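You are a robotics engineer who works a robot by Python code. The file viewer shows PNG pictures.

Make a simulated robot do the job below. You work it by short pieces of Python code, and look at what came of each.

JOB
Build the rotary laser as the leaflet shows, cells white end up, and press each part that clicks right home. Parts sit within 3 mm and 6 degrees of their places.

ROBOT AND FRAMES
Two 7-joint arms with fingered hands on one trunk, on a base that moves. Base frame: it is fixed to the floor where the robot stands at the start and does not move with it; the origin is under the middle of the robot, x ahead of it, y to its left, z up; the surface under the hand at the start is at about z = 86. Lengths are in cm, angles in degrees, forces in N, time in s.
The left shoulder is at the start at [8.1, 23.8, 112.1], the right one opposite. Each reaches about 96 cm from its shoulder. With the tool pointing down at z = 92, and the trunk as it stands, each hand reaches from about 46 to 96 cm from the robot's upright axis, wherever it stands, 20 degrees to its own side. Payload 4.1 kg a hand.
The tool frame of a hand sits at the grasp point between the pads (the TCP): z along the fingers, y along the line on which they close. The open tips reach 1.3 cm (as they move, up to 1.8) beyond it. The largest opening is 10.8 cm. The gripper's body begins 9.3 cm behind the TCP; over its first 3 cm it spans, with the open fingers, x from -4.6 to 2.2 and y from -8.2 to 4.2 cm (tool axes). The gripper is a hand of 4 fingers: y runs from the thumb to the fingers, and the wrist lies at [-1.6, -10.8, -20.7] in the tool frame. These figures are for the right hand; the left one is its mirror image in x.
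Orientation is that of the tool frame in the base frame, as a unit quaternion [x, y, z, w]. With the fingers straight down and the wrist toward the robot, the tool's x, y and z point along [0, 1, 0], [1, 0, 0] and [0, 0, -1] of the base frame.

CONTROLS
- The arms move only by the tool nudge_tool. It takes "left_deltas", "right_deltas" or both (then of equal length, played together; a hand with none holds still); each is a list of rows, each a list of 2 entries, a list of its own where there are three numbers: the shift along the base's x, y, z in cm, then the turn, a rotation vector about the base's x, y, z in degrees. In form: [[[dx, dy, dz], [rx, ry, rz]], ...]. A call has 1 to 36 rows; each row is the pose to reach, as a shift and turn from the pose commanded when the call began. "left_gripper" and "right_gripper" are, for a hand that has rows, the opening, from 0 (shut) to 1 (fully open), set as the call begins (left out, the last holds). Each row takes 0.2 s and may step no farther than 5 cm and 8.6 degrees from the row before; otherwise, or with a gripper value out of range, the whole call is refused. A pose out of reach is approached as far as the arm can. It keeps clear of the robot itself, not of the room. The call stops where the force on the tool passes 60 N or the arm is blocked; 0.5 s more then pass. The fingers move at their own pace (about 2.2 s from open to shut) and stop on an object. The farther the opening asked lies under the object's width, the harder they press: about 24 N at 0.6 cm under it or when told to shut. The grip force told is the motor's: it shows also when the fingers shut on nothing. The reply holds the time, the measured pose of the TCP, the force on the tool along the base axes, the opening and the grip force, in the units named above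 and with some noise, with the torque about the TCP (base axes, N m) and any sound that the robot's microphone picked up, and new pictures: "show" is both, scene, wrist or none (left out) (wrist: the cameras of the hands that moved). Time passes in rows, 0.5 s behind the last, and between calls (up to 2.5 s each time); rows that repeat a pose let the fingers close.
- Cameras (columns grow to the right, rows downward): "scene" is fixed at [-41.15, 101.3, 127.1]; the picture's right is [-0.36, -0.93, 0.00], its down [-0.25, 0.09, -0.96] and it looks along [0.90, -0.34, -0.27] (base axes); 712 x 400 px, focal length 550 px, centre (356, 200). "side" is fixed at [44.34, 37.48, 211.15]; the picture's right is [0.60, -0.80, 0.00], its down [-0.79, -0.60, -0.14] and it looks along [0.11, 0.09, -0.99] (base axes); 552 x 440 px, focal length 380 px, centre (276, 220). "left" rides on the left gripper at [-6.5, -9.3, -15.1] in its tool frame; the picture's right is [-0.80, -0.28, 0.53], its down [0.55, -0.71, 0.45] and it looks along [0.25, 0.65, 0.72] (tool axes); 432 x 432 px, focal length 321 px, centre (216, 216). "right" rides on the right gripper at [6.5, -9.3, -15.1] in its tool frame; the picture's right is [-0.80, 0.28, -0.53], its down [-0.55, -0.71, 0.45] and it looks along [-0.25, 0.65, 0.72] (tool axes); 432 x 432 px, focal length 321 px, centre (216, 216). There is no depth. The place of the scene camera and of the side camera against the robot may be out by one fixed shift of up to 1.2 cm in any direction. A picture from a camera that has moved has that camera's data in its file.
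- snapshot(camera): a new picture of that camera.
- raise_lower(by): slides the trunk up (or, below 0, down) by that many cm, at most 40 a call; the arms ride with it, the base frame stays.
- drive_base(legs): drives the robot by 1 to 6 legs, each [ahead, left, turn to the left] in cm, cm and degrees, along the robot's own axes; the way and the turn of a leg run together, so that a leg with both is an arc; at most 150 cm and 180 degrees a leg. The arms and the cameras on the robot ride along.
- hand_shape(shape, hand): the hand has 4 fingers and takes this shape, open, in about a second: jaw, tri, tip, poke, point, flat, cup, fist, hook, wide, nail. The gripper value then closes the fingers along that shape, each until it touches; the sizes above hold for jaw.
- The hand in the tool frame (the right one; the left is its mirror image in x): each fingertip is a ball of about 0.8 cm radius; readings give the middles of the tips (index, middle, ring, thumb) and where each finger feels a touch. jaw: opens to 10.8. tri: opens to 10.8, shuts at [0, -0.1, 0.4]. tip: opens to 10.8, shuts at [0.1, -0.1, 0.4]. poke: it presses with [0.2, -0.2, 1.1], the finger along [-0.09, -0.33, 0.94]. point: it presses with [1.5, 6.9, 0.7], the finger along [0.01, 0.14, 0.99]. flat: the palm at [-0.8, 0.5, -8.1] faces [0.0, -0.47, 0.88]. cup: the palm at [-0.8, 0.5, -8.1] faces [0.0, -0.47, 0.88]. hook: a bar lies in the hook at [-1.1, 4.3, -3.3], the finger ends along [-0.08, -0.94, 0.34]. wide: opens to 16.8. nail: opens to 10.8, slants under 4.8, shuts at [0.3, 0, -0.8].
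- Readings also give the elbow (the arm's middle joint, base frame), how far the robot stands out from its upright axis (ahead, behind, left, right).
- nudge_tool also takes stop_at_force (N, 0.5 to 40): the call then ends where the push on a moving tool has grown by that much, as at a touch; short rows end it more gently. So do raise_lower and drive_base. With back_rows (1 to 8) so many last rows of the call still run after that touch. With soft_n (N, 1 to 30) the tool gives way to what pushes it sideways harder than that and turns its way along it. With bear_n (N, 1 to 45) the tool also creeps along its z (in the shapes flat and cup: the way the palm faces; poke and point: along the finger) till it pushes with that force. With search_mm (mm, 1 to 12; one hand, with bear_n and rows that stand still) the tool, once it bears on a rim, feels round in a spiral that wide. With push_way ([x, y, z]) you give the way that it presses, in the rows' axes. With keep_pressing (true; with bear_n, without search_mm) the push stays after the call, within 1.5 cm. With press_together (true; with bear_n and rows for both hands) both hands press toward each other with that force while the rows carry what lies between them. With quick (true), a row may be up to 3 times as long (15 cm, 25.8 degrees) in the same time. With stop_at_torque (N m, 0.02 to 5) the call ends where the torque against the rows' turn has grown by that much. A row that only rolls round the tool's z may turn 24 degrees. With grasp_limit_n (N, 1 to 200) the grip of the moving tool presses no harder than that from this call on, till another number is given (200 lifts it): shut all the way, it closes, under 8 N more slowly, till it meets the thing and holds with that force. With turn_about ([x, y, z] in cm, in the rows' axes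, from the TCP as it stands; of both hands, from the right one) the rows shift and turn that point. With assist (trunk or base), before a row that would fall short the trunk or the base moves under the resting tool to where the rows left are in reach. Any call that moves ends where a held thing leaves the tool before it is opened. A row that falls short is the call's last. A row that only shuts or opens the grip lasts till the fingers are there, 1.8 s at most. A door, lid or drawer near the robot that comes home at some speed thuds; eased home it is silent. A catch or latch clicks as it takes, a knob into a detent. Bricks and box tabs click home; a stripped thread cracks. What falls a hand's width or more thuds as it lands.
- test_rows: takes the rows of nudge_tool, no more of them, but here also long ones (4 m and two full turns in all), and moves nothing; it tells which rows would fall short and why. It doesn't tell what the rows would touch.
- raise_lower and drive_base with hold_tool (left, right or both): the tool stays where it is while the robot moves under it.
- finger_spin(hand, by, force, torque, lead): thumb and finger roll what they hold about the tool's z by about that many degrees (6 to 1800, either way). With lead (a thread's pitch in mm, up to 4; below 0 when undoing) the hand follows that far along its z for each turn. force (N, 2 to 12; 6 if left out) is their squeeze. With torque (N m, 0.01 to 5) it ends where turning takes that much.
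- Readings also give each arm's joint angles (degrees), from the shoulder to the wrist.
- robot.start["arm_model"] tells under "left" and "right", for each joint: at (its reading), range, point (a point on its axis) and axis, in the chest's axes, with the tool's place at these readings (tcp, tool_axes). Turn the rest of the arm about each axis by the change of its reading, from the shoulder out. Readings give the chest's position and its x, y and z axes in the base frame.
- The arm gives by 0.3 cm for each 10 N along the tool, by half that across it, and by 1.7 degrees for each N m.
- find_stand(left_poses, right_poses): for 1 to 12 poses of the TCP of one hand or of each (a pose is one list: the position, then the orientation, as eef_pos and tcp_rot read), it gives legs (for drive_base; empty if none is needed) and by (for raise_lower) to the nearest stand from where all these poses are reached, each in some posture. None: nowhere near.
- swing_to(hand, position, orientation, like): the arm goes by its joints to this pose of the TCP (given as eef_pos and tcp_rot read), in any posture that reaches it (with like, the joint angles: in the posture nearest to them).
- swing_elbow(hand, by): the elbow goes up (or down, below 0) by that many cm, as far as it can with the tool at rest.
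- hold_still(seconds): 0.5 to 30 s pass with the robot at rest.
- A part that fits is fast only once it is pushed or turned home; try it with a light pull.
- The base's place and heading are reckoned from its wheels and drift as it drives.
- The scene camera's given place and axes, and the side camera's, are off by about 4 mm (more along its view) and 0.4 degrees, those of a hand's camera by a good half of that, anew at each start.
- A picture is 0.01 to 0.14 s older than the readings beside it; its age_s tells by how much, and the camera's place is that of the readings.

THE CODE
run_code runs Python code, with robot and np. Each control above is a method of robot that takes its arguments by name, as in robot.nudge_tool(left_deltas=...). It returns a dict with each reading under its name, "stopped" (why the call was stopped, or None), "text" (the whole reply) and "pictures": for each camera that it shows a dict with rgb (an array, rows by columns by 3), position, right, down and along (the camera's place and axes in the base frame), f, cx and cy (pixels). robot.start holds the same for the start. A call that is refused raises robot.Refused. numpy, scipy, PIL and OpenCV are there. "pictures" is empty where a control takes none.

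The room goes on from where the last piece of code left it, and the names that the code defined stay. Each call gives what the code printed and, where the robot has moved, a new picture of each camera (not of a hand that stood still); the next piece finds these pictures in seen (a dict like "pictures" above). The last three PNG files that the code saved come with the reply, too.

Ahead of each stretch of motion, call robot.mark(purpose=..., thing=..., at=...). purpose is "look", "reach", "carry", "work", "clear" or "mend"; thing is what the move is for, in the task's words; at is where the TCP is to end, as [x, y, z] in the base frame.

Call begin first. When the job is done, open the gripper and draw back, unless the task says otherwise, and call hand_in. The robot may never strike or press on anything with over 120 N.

Request:
begin()

```text
The code runs in /workdir/runs/start0.
t: 0.0
left_eef_pos: [50.52, 44.75, 116.53]
left_tcp_rot: [0.707, 0.707, -0.002, 0.0]
left_force: [-0.6, -0.4, -0.3]
left_torque: [0.06, -0.02, 0.01]
left_finger_gap: 10.76
left_grip_force: 0.1
left_shape: jaw
left_fingertips: [[-0.94, 6.06, 0.37], [0.98, 6.26, 0.41], [2.79, 6.24, -0.02], [0.66, -6.17, 0.2]]
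left_joint angles: [28.3, 99.7, 7.8, 122.9, 94.1, -84.8, 41.8]
left_elbow: [12.81, 60.78, 120.97]
right_eef_pos: [64.08, -2.47, 118.99]
right_tcp_rot: [0.707, 0.707, -0.001, -0.001]
right_force: [0.0, 0.1, -0.1]
right_torque: [0.0, 0.03, 0.02]
right_finger_gap: 10.78
right_grip_force: 0.0
right_shape: jaw
right_fingertips: [[0.9, 6.03, 0.38], [-0.98, 6.22, 0.42], [-2.72, 6.24, -0.01], [-0.68, -6.07, 0.23]]
right_joint angles: [102.5, 42.6, -53.9, 82.1, -108.1, 98.9, -122.6]
right_elbow: [43.88, -33.86, 127.83]
trunk travel left (down, up): [-62.5, 31.5]
robot x, y, heading: [-0.08, -0.04, -0.0]
stands out: [72.2, 28.9, 68.7, 41.5]
chest position: [0.44, 0.2, 111.81]
chest axes: [[1.0, 0.0, -0.0037], [0.0, 1.0, -0.0016], [0.0037, 0.0016, 1.0]]
at 0 s; pictures: scene, right, left, side
```

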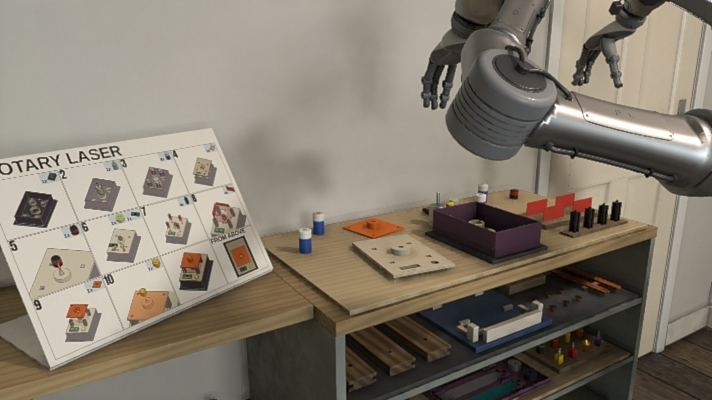

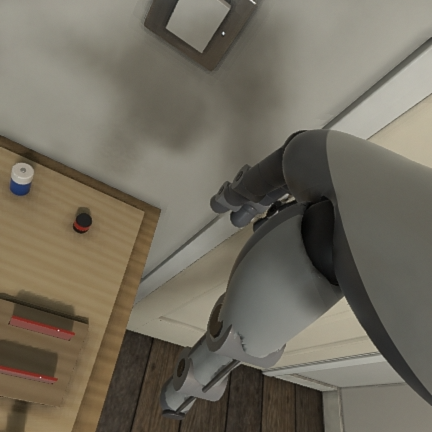

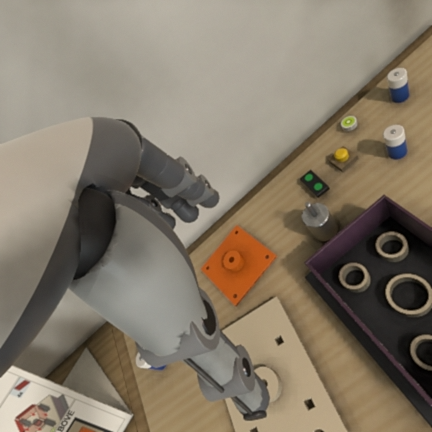

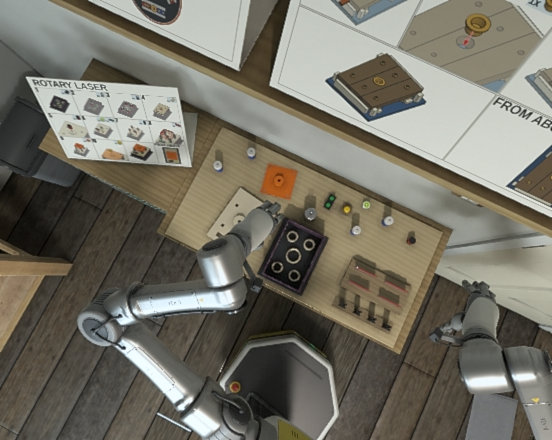

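```python
import numpy as np, cv2
from PIL import Image
S=robot.start
print(S.keys())
P=S['pictures']
for k,v in P.items():
    print(k,{a:(b if a!='rgb' else b.shape) for a,b in v.items()})
def save(name,img,box=None,scale=3):
    if box is not None:
        x0,y0,x1,y1=box
        img=img[y0:y1,x0:x1]
    im=Image.fromarray(np.asarray(img).astype(np.uint8))
    im=im.resize((int(im.width*scale),int(im.height*scale)),Image.BICUBIC)
    im.save(name)
save('a.png',P['scene']['rgb'],(0,120,290,380),5)
save('b.png',P['scene']['rgb'],(280,160,680,340),4)
save('c.png',P['side']['rgb'],(150,110,460,360),4)
print(S['arm_model'])
```

```text
dict_keys(['stopped', 'text', 't', 'left_eef_pos', 'left_tcp_rot', 'left_force', 'left_torque', 'left_finger_gap', 'left_grip_force', 'left_shape', 'left_fingertips', 'left_joint angles', 'left_elbow', 'right_eef_pos', 'right_tcp_rot', 'right_force', 'right_torque', 'right_finger_gap', 'right_grip_force', 'right_shape', 'right_fingertips', 'right_joint angles', 'right_elbow', 'trunk travel left (down, up)', 'robot x, y, heading', 'stands out', 'chest position', 'chest axes', 'pictures', 'arm_model'])
scene {'position': array([-41.15, 101.3 , 127.1 ]), 'right': array([-0.3551, -0.9348,  0.    ]), 'down': array([-0.2487,  0.0945, -0.964 ]), 'along': array([ 0.9011, -0.3424, -0.266 ]), 'f': 549.5, 'cx': 356.0, 'cy': 200.0, 'age_s': 0.094, 'rgb': (400, 712, 3)}
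right {'position': array([ 54.77,   3.98, 133.88]), 'right': array([ 0.2833, -0.7973,  0.533 ]), 'down': array([-0.7071, -0.5491, -0.4455]), 'along': array([ 0.6478, -0.2507, -0.7193]), 'f': 321.1, 'cx': 216.0, 'cy': 216.0, 'age_s': 0.033, 'rgb': (432, 432, 3)}
left {'position': array([ 41.28,  38.41, 131.72]), 'right': array([-0.2834, -0.7976, -0.5324]), 'down': array([-0.7067,  0.549 , -0.4464]), 'along': array([ 0.6483,  0.2498, -0.7192]), 'f': 321.1, 'cx': 216.0, 'cy': 216.0, 'age_s': 0.02, 'rgb': (432, 432, 3)}
side {'position': array([ 44.34,  37.48, 211.15]), 'right': array([ 0.6035, -0.7973,  0.    ]), 'down': array([-0.7891, -0.5973, -0.1435]), 'along': array([ 0.1144,  0.0866, -0.9897]), 'f': 380.5, 'cx': 276.0, 'cy': 220.0, 'age_s': 0.095, 'rgb': (440, 552, 3)}
{'left': {'at': [28.27, 99.73, 7.77, 122.9, 94.1, -84.83, 41.85], 'range': [[-66.0, 170.0], [-23.0, 147.0], [-147.0, 147.0], [2.0, 144.0], [-164.0, 164.0], [-115.0, 115.0], [-172.0, 172.0]], 'point': [[6.59, 16.39, 0.08], [7.62, 23.67, 0.34], [8.32, 34.93, 2.48], [12.49, 60.72, 9.24], [20.85, 56.02, 14.69], [38.77, 45.94, 25.8], [42.11, 45.95, 21.43]], 'axis': [[0.0011, -0.9549, -0.2971], [0.8791, -0.1407, 0.4554], [-0.0608, -0.9807, -0.1856], [0.5873, 0.1152, -0.8012], [-0.6446, 0.6652, -0.3769], [-0.5302, -0.7441, -0.4064], [-0.6066, -0.002, 0.795]], 'slides': [False, False, False, False, False, False, False], 'tcp': [49.72, 44.37, 5.17], 'tool_axes': [[-0.0002, 1.0, 0.0023], [1.0, 0.0002, 0.006], [0.006, 0.0023, -1.0]]}, 'right': {'at': [102.49, 42.56, -53.91, 82.06, -108.09, 98.88, -122.56], 'range': [[-66.0, 170.0], [-23.0, 147.0], [-147.0, 147.0], [2.0, 144.0], [-164.0, 164.0], [-115.0, 115.0], [-172.0, 172.0]], 'point': [[6.59, -16.75, 0.03], [8.71, -23.33, 2.55], [18.83, -27.37, 6.18], [43.1, -34.0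, 15.93], [49.23, -26.7, 21.47], [52.25, -4.52, 28.18], [55.59, -4.51, 23.81]], 'axis': [[-0.0011, -0.9558, 0.294], [0.2196, -0.287, -0.9324], [0.8811, -0.3521, 0.3159], [-0.4243, -0.2929, 0.8569], [0.3289, 0.8318, 0.4472], [-0.6702, 0.5392, -0.51], [0.6066, 0.0021, -0.795]], 'slides': [False, False, False, False, False, False, False], 'tcp': [63.19, -2.84, 7.55], 'tool_axes': [[-0.0003, 1.0, 0.0024], [1.0, 0.0003, 0.006], [0.006, 0.0024, -1.0]]}}
at 0 s; pictures: a.png, b.png, c.png
```

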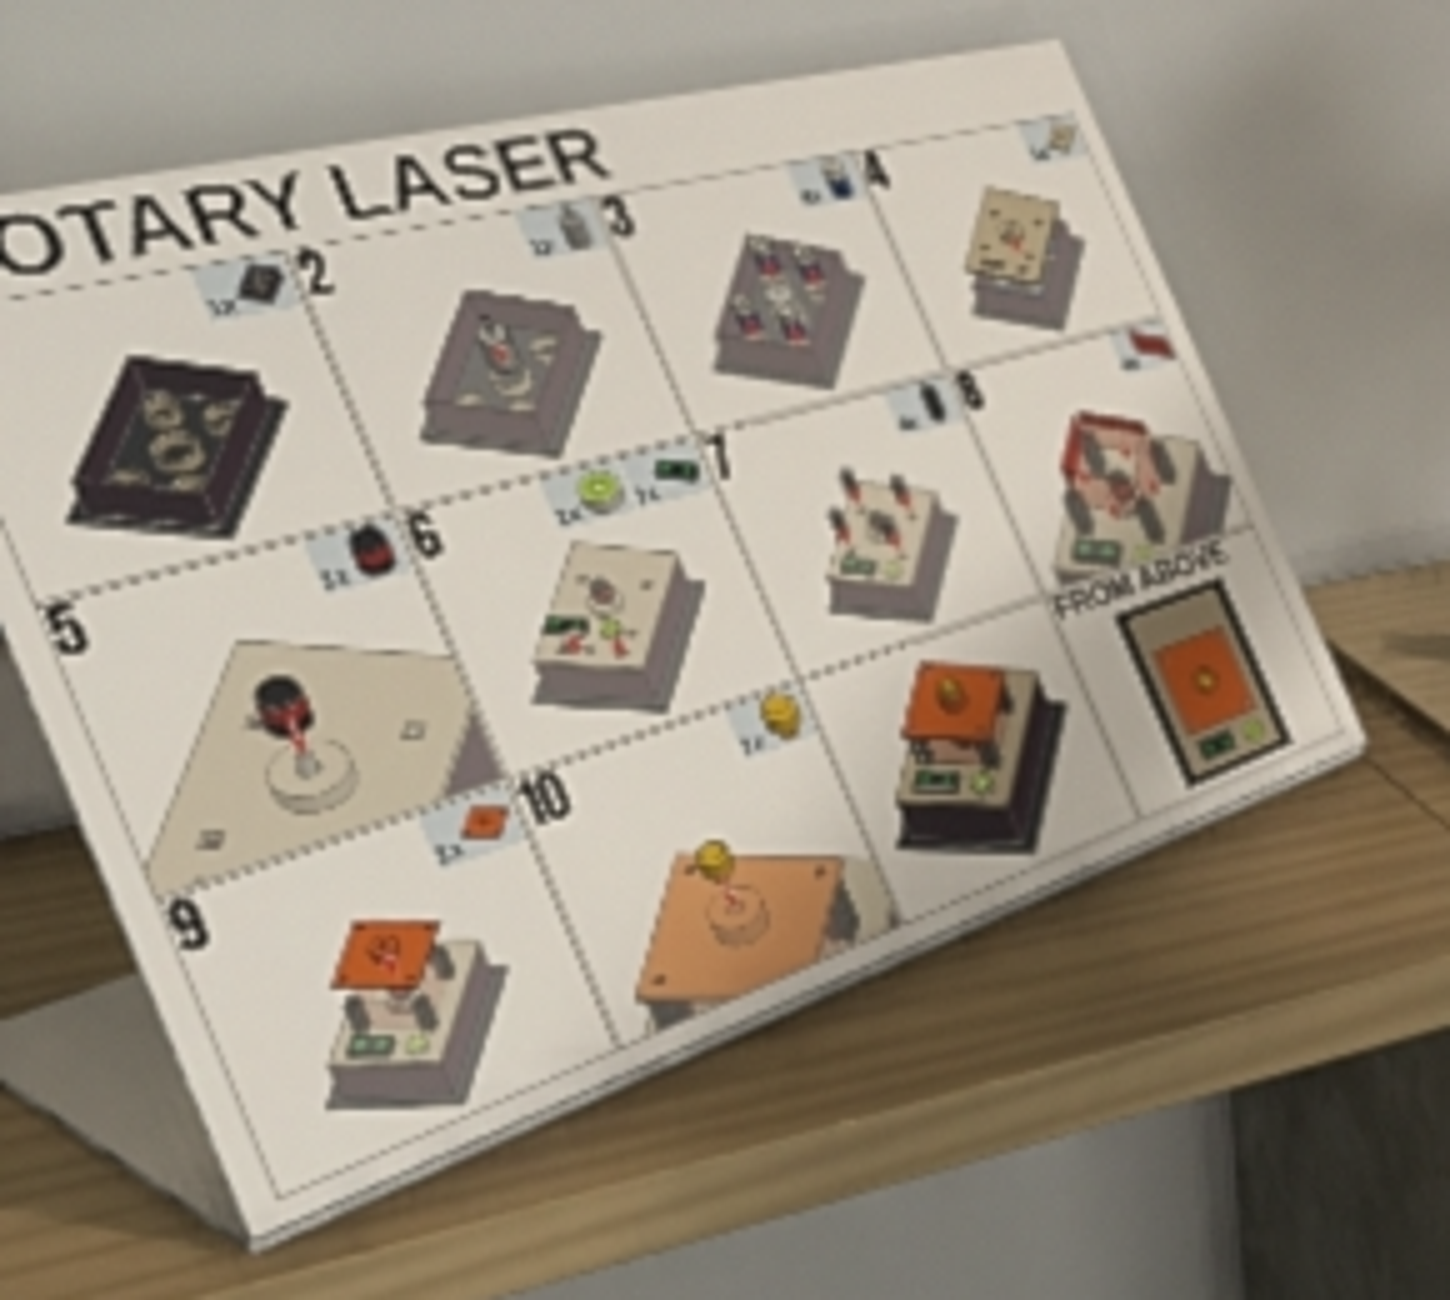

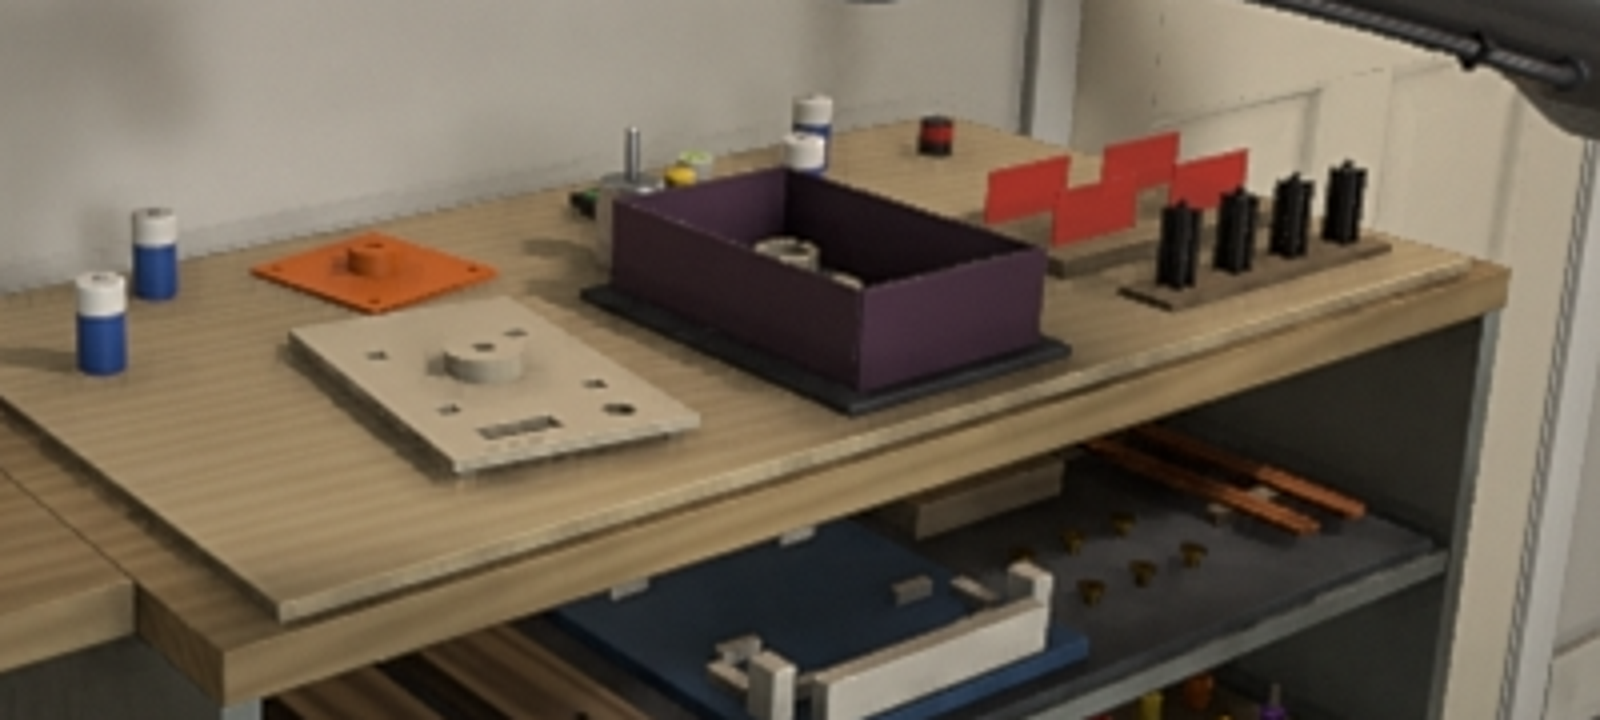

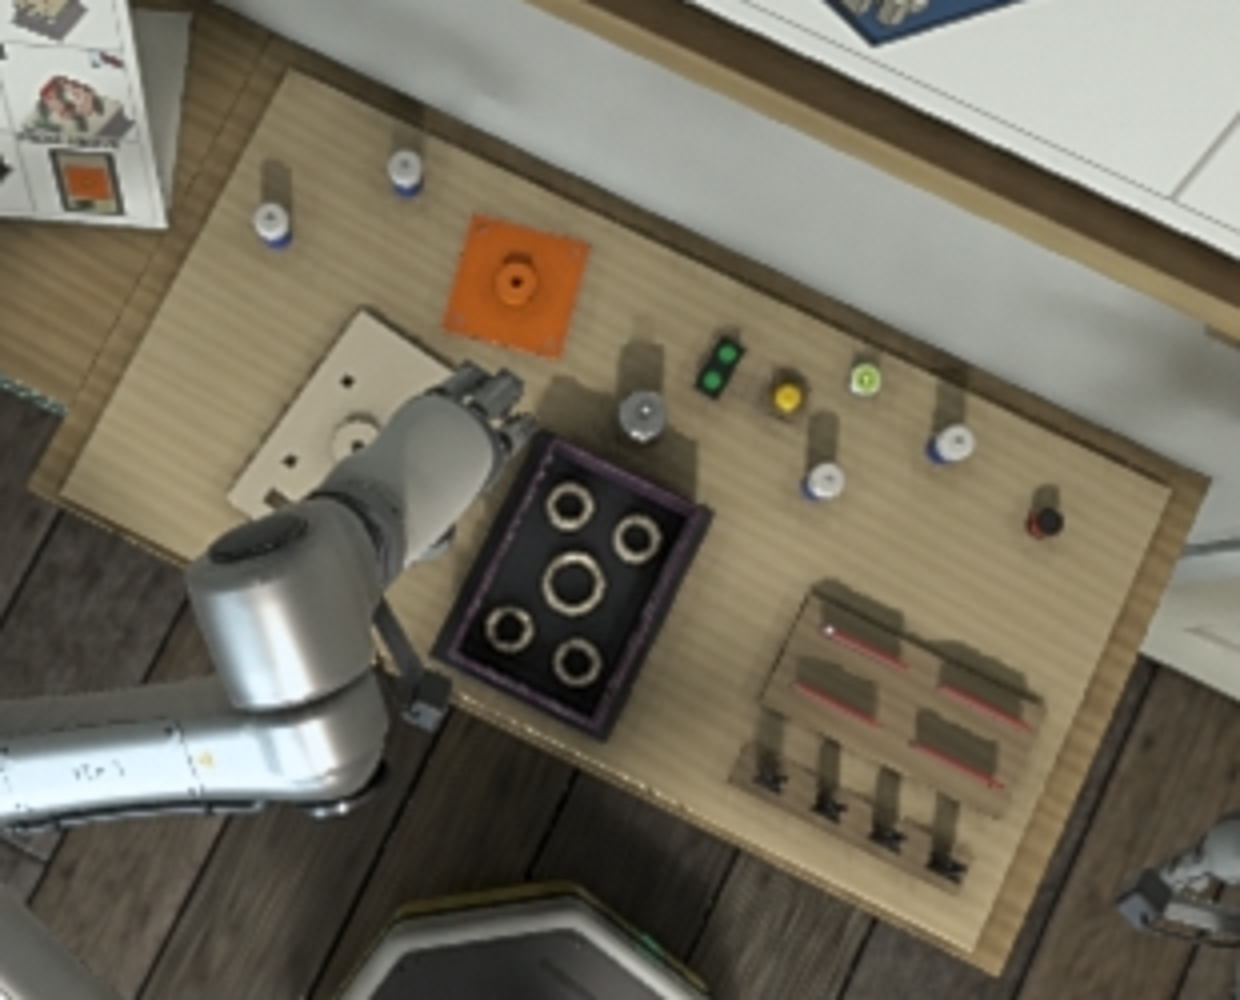

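```python
def snap(cam,n=1):
    acc=None
    for i in range(n):
        r=robot.snapshot(camera=cam)
        p=r['pictures'][cam]
        a=p['rgb'].astype(float)
        acc=a if acc is None else acc+a
    p=dict(p); p['rgb']=acc/n
    return p
import time
t0=time.time()
sc0=snap('scene',8); sd0=snap('side',8); l0=snap('left',6); r0=snap('right',6)
print(time.time()-t0)
r=robot.snapshot(camera='left'); print(r['text'])
def save(name,img,box=None,scale=3,gamma=1.0,sharp=0):
    img=np.asarray(img).astype(np.float32)
    if box is not None:
        x0,y0,x1,y1=box
        img=img[y0:y1,x0:x1]
    if gamma!=1: img=255*(img/255)**gamma
    im=cv2.resize(img,None,fx=scale,fy=scale,interpolation=cv2.INTER_LANCZOS4)
    if sharp:
        b=cv2.GaussianBlur(im,(0,0),scale*0.9)
        im=im+sharp*(im-b)
    Image.fromarray(np.clip(im,0,255).astype(np.uint8)).save(name)
save('a.png',sc0['rgb'],(0,135,150,290),9,sharp=0.8)
save('b.png',sc0['rgb'],(125,135,275,290),9,sharp=0.8)
save('c.png',sc0['rgb'],(30,225,275,360),6,sharp=0.8)
```

```text
16.783970594406128
taken
at 0 s; pictures: a.png, b.png, c.png
```

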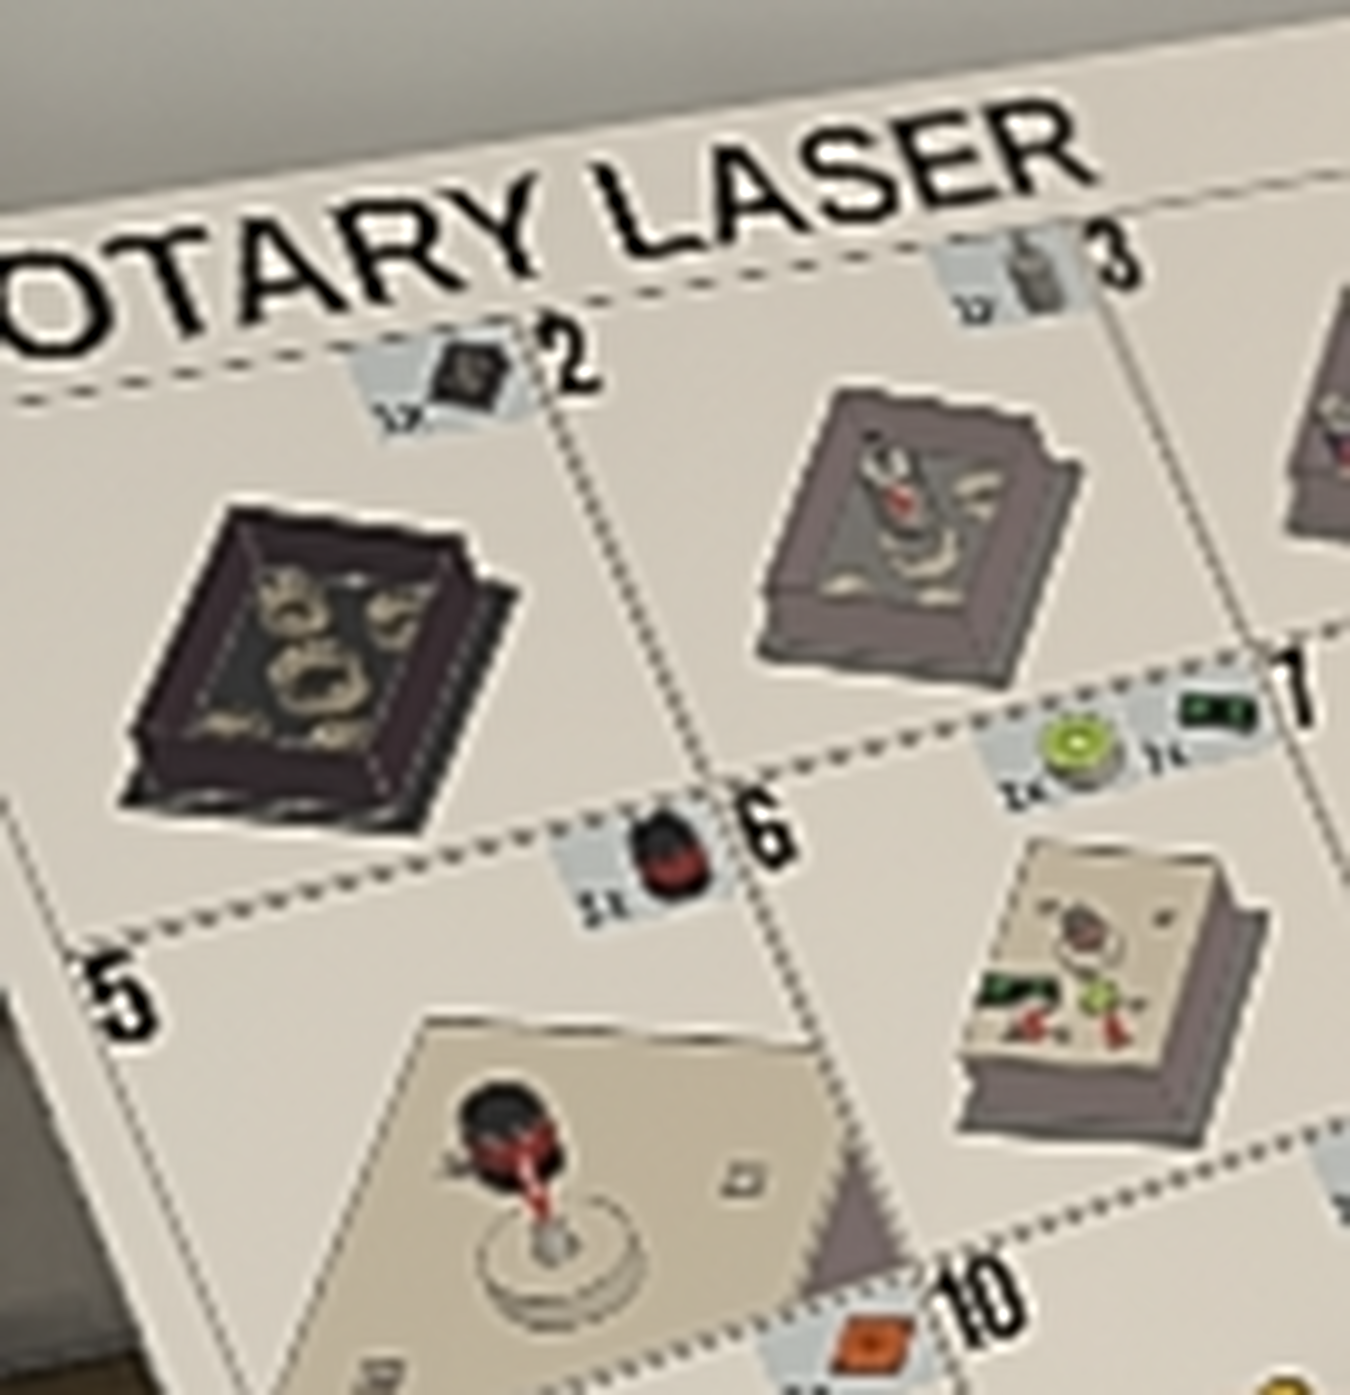

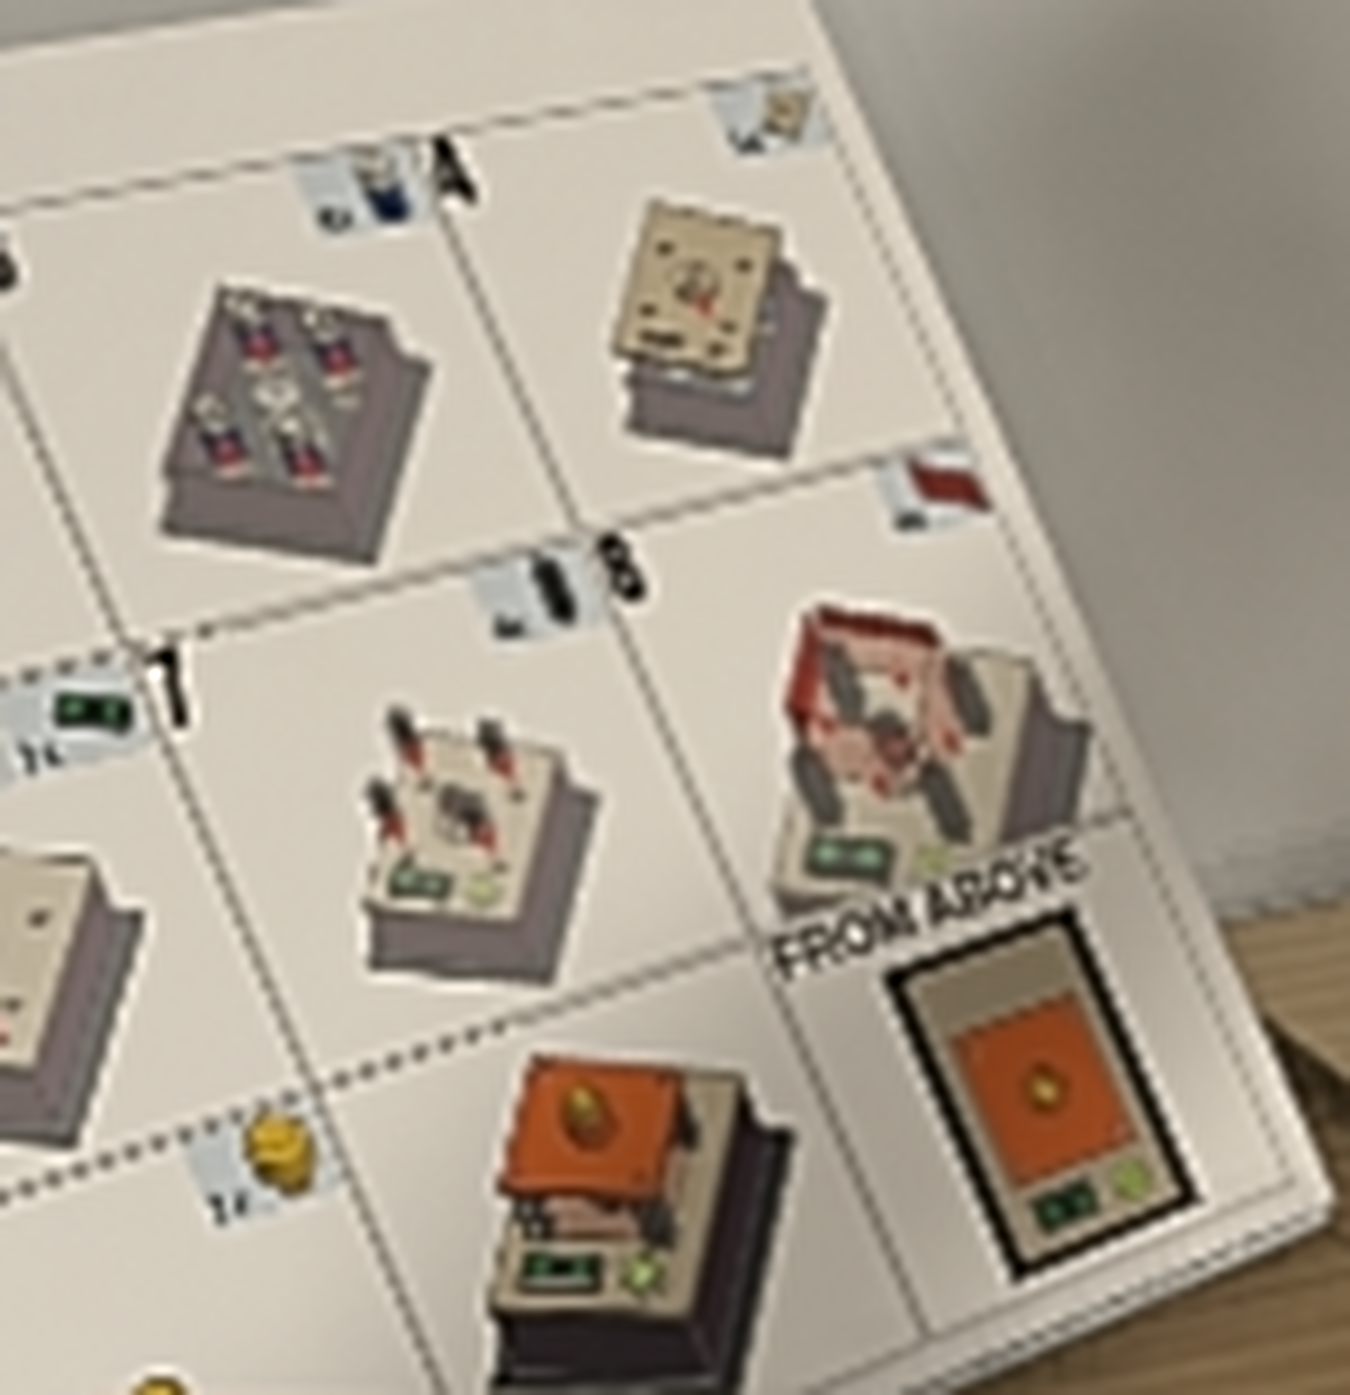

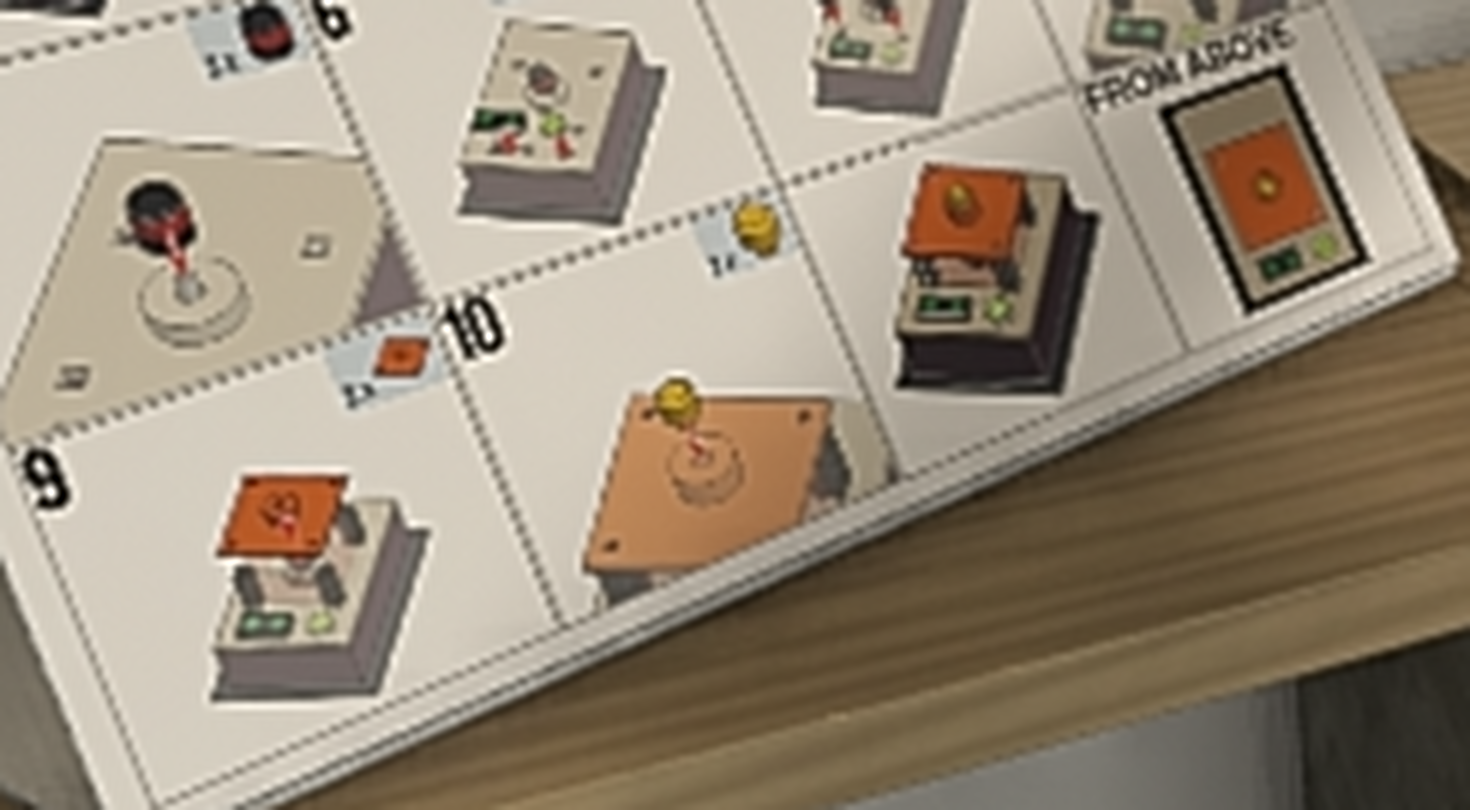

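```python
from scipy.spatial.transform import Rotation as Rot
np.set_printoptions(precision=2,suppress=True,linewidth=160)
def ray(p,u,v):
    d=p['along']+p['right']*(u-p['cx'])/p['f']+p['down']*(v-p['cy'])/p['f']
    return np.array(p['position'],float),d/np.linalg.norm(d)
def onz(p,u,v,z):
    o,d=ray(p,u,v); return o+d*(z-o[2])/d[2]
def proj(p,X):
    X=np.asarray(X,float)-p['position']
    a=X@p['along']
    return np.stack([p['cx']+p['f']*(X@p['right'])/a,p['cy']+p['f']*(X@p['down'])/a],-1)
def tri(obs):
    A=np.zeros((3,3));b=np.zeros(3)
    for p,u,v in obs:
        o,d=ray(p,u,v);M=np.eye(3)-np.outer(d,d);A+=M;b+=M@o
    X=np.linalg.solve(A,b)
    return X,[np.round(proj(p,X)-[u,v],1) for p,u,v in obs]
save('a.png',l0['rgb'],(190,40,432,282),6)
save('b.png',sd0['rgb'],(260,160,440,350),7)
save('c.png',sc0['rgb'],(400,175,640,275),6.5)
```

```text
at 0 s; pictures: a.png, b.png, c.png
```

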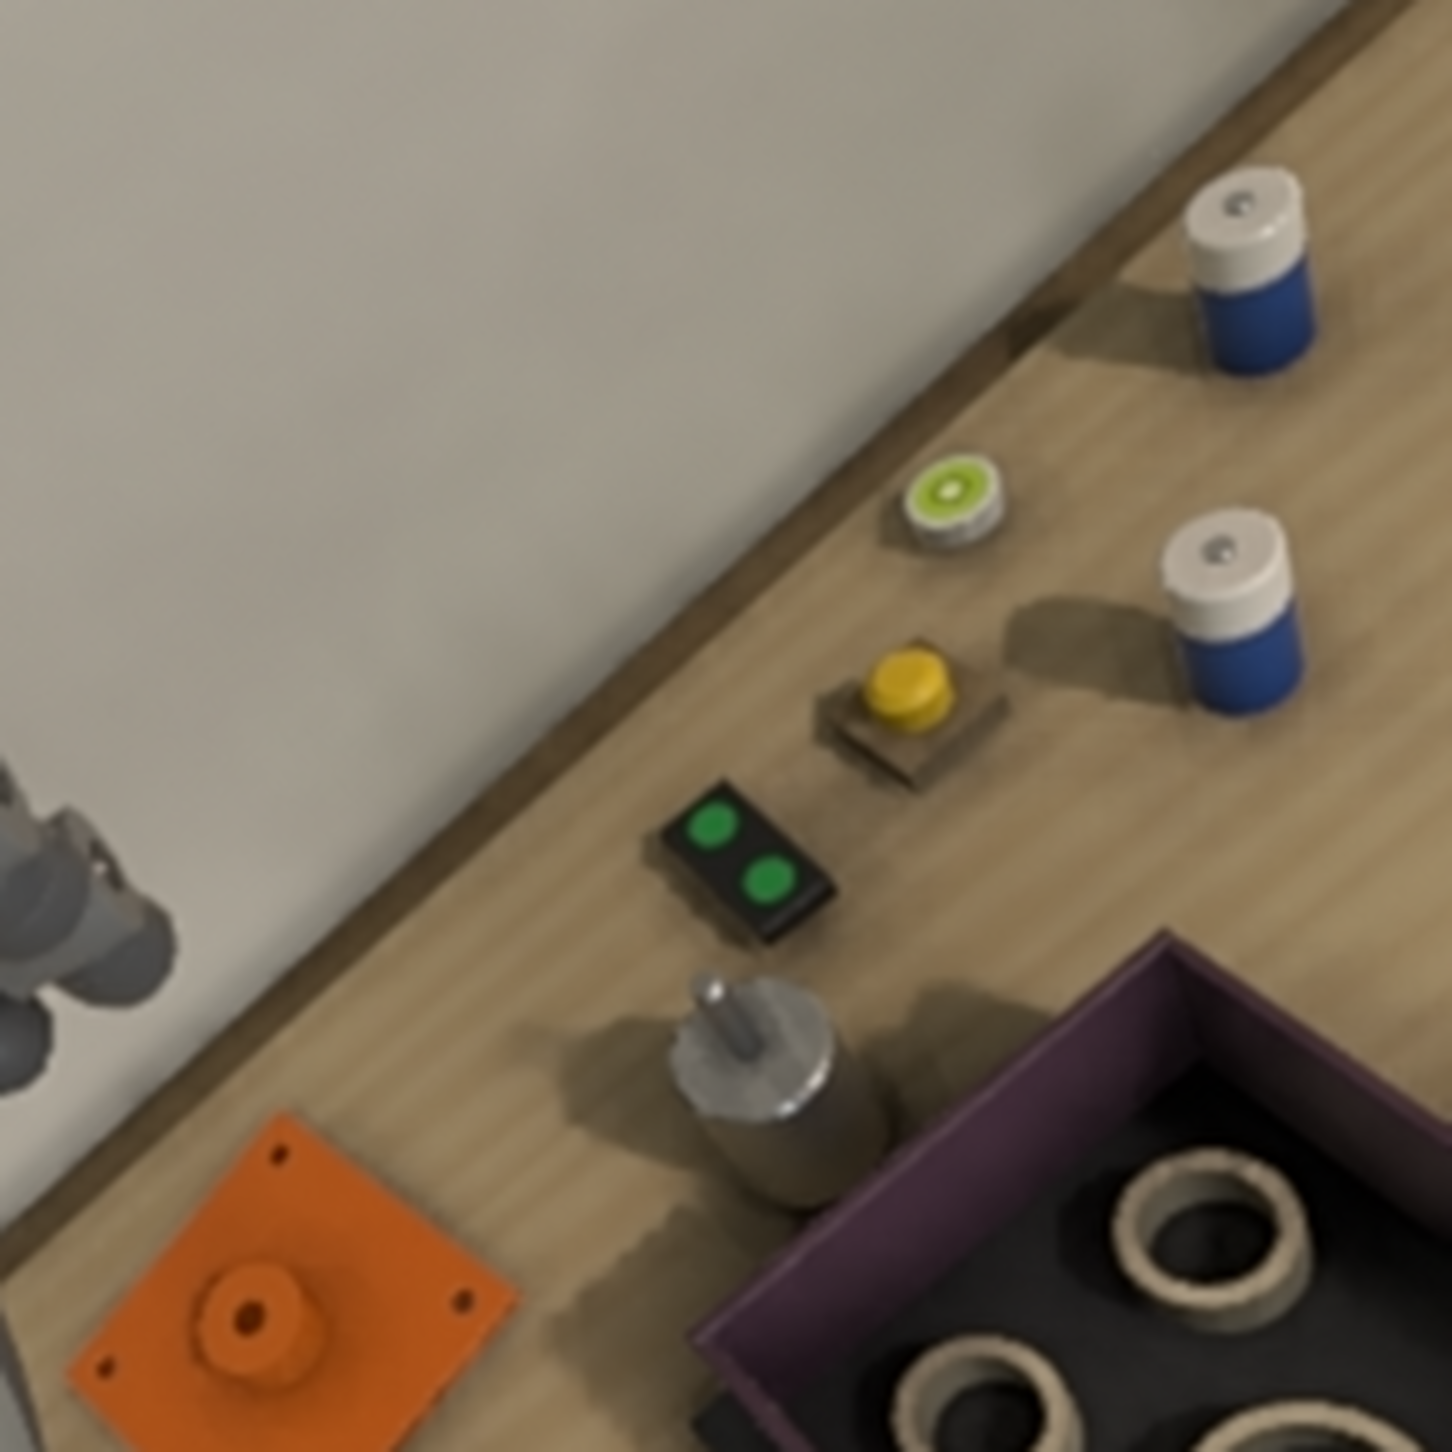

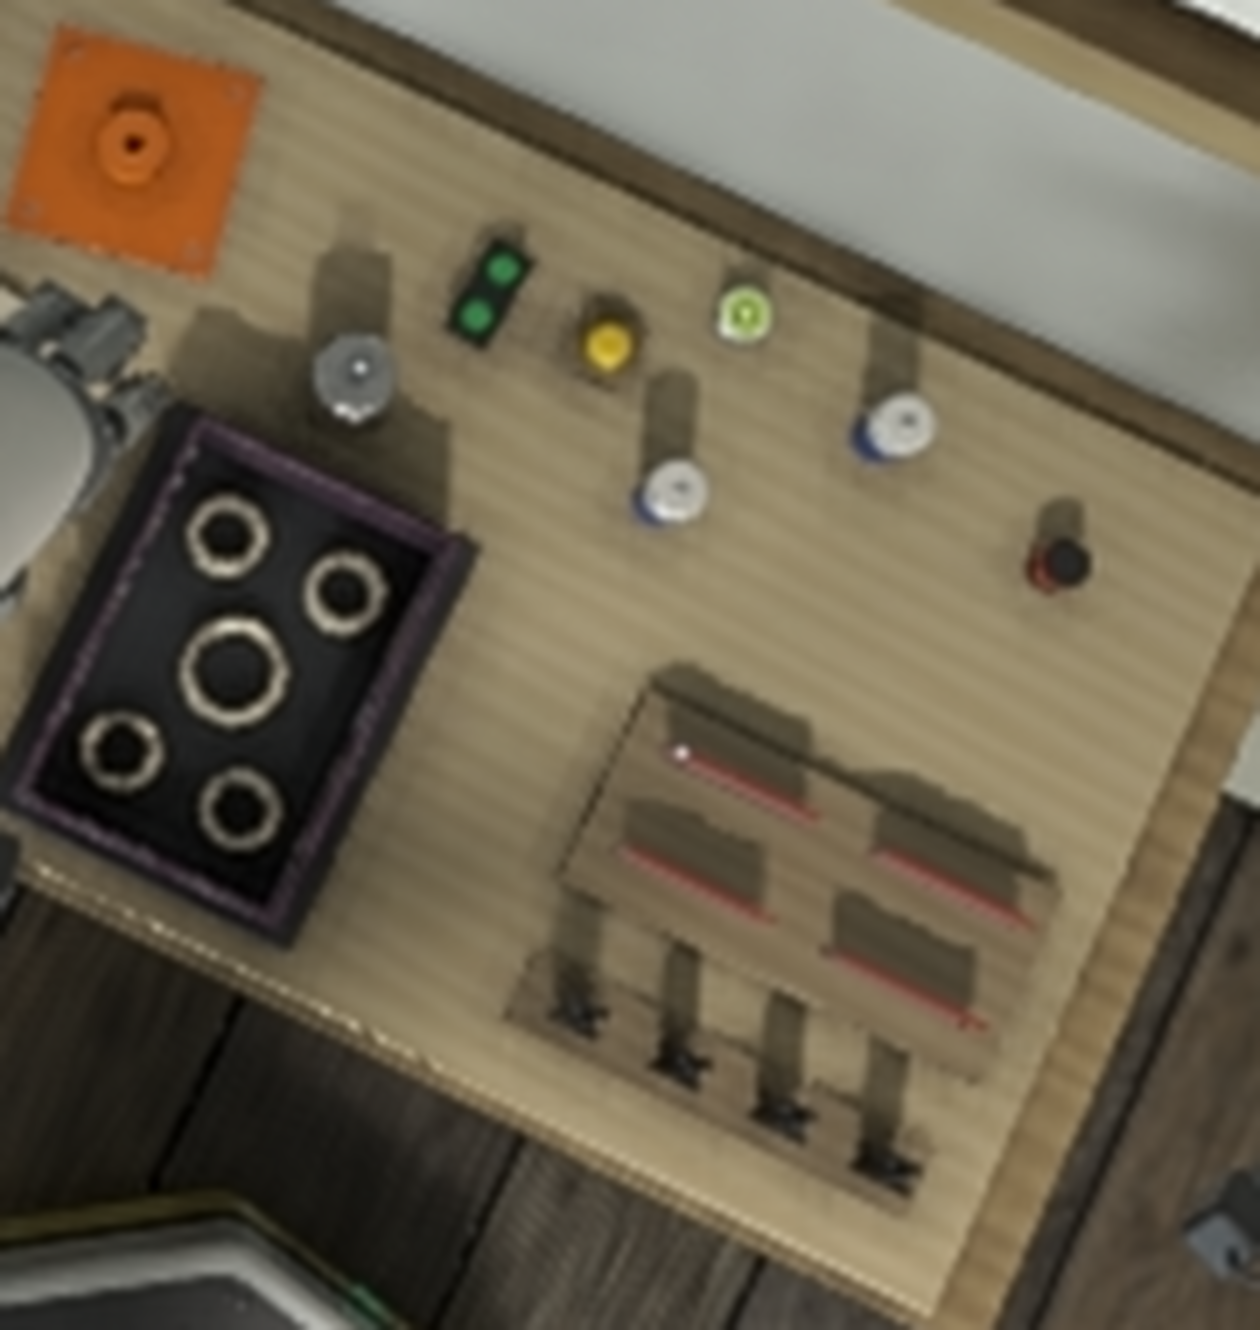

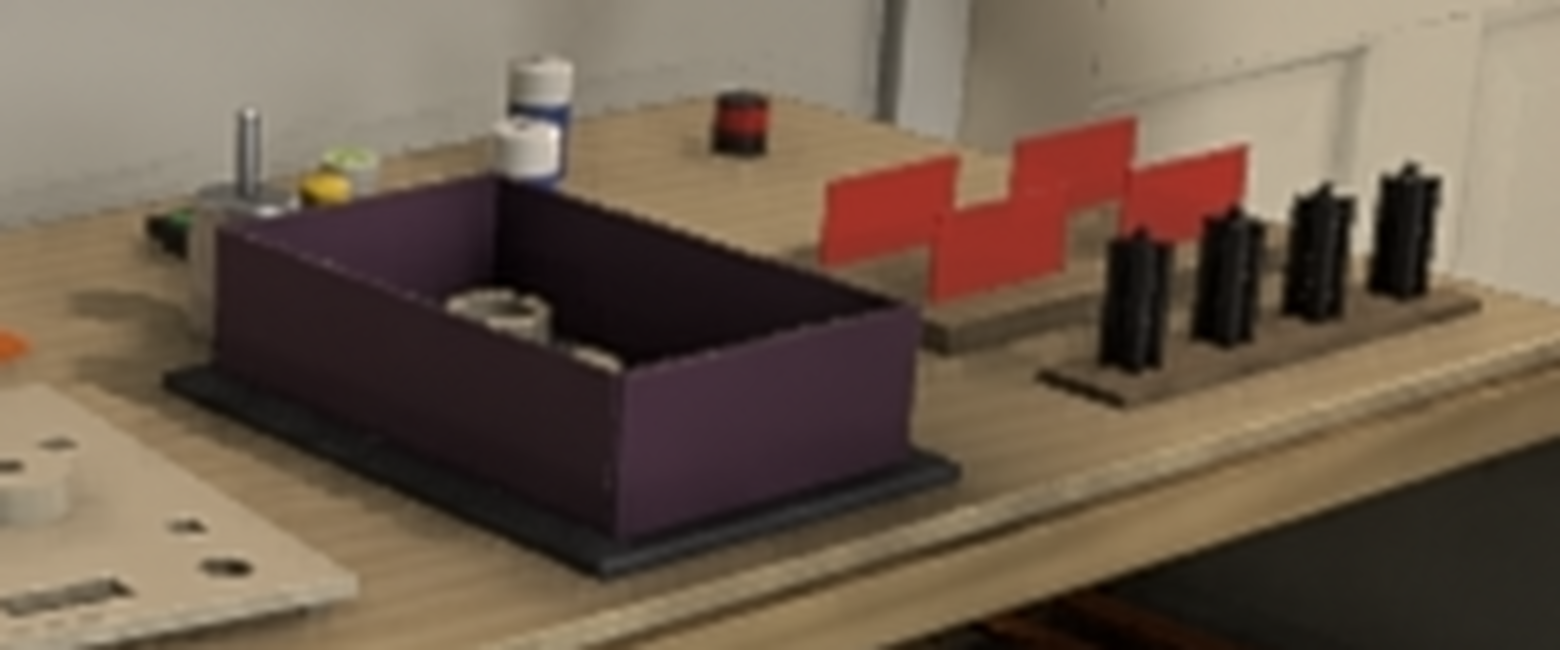

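```python
L=lambda x,y:(l0,190+x/6,40+y/6)
D=lambda x,y:(sd0,260+x/7,160+y/7)
C=lambda x,y:(sc0,400+x/6.5,175+y/6.5)
B=lambda x,y:(sc0,280+x/4,160+y/4)
E=lambda x,y:(sd0,150+x/4,110+y/4)
pts={
'cellC':[L(1220,550),D(680,488),C(526,124)],
'cellD':[L(1240,205),D(906,421),C(541,60)],
'vial':[L(950,490),D(745,313),C(350,157)],
'knob':[L(908,680),D(608,345),C(325,178)],
'k1':[L(712,824),D(503,269)],
'k2':[L(768,879),D(477,316)],
'mtip':[L(710,985),D(360,367),C(248,108)],
'roofhole':[L(250,1319),D(133,144),B(373,247)],
'FR':[L(1165,932),D(465,540),C(497,175)],
'FL':[L(692,1336),D(197,417),C(217,230)],
'NR':[D(283,930),C(920,306)],
'NL':[D(10,795),C(620,372)],
'ringFR':[L(1209,1229),D(345,593),C(497,305)],
'head':[D(1066,563),C(741,96)],
'p1':[D(578,1015),C(1140,230)],
'p2':[D(682,1065),C(1233,208)],
'p3':[D(785,1117),C(1324,184)],
'p4':[D(888,1168),C(1410,164)],
'cellA':[E(272,219),B(100,277)],
'cellB':[E(405,165),B(155,212)],
'deckh1':[E(347,381),B(377,356)],
'deckh2':[E(290,461),B(450,409)],
'boardNL':[E(62,497),B(283,603)],
'boardNR':[E(975,950),B(1475,258)],
}
for k,o in pts.items():
    X,e=tri(o); print(k,X,e)
```

```text
cellC [71.03 24.95 92.38] [array([-8.5,  5.5]), array([1.9, 1.3]), array([ 2.1, -0.7])]
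cellD [79.57 18.62 92.44] [array([-8.2,  5.8]), array([1.8, 1.5]), array([ 2. , -0.8])]
vial [80.45 26.91 88.82] [array([-6.5,  5. ]), array([2.1, 1.1]), array([ 1.9, -0.5])]
knob [75.15 31.17 89.65] [array([-7. ,  4.5]), array([2.1, 1.1]), array([ 2. , -0.2])]
k1 [74.9  36.96 89.62] [array([-5.5,  2.9]), array([2.1, 2. ])]
k2 [72.35 36.64 89.66] [array([-5.6,  2.8]), array([2.1, 2. ])]
mtip [66.51 39.59 95.25] [array([-7.5,  5.1]), array([2.5, 0.7]), array([2.3, 0.1])]
roofhole [69.95 54.64 88.55] [array([-4.2,  3.5]), array([2.4, 0.5]), array([0.9, 0.5])]
FR [63.24 31.35 92.91] [array([-8.5,  4.2]), array([1.8, 1.2]), array([ 2. , -0.3])]
FL [60.73 44.05 92.76] [array([-7.3,  4.9]), array([2.7, 0.9]), array([1.7, 0.4])]
NR [44.64 28.4  93.18] [array([-0.1, -0.3]), array([ 0.5, -0. ])]
NL [42.04 41.34 93.41] [array([-0., -0.]), array([ 0.1, -0. ])]
ringFR [58.55 34.09 89.75] [array([-9. ,  4.3]), array([2. , 1.1]), array([ 2.3, -0.2])]
head [79.37  9.39 89.9 ] [array([-0.,  0.]), array([ 0., -0.])]
p1 [49.32 15.86 93.04] [array([0.1, 0.4]), array([-0.5, -0. ])]
p2 [50.3  11.02 93.04] [array([0.1, 0.4]), array([-0.6, -0. ])]
p3 [51.18  6.23 93.18] [array([0.1, 0.5]), array([-0.7, -0. ])]
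p4 [52.08  1.46 93.2 ] [array([0.1, 0.6]), array([-0.8,  0. ])]
cellA [61.14 73.61 91.92] [array([0.3, 0.4]), array([-0.7, -0.3])]
cellB [71.17 67.72 91.92] [array([0.4, 0.7]), array([-1. , -0.4])]
deckh1 [54.56 61.24 88.34] [array([0.3, 0.6]), array([-1. , -0.3])]
deckh2 [46.55 60.86 88.44] [array([0.3, 0.6]), array([-1. , -0.3])]
boardNL [33.01 74.17 87.22] [array([0.2, 0.4]), array([-0.9, -0.3])]
boardNR [48.6  -5.55 87.55] [array([0.1, 0.5]), array([-0.7,  0. ])]
at 0 s; pictures: none, as the robot has not moved
```

```python
save('a.png',r0['rgb'],(0,140,170,432),5)
save('b.png',l0['rgb'],(190,190,432,432),6)
save('c.png',sc0['rgb'],(290,200,470,290),8)
```

```text
at 0 s; pictures: a.png, b.png, c.png
```

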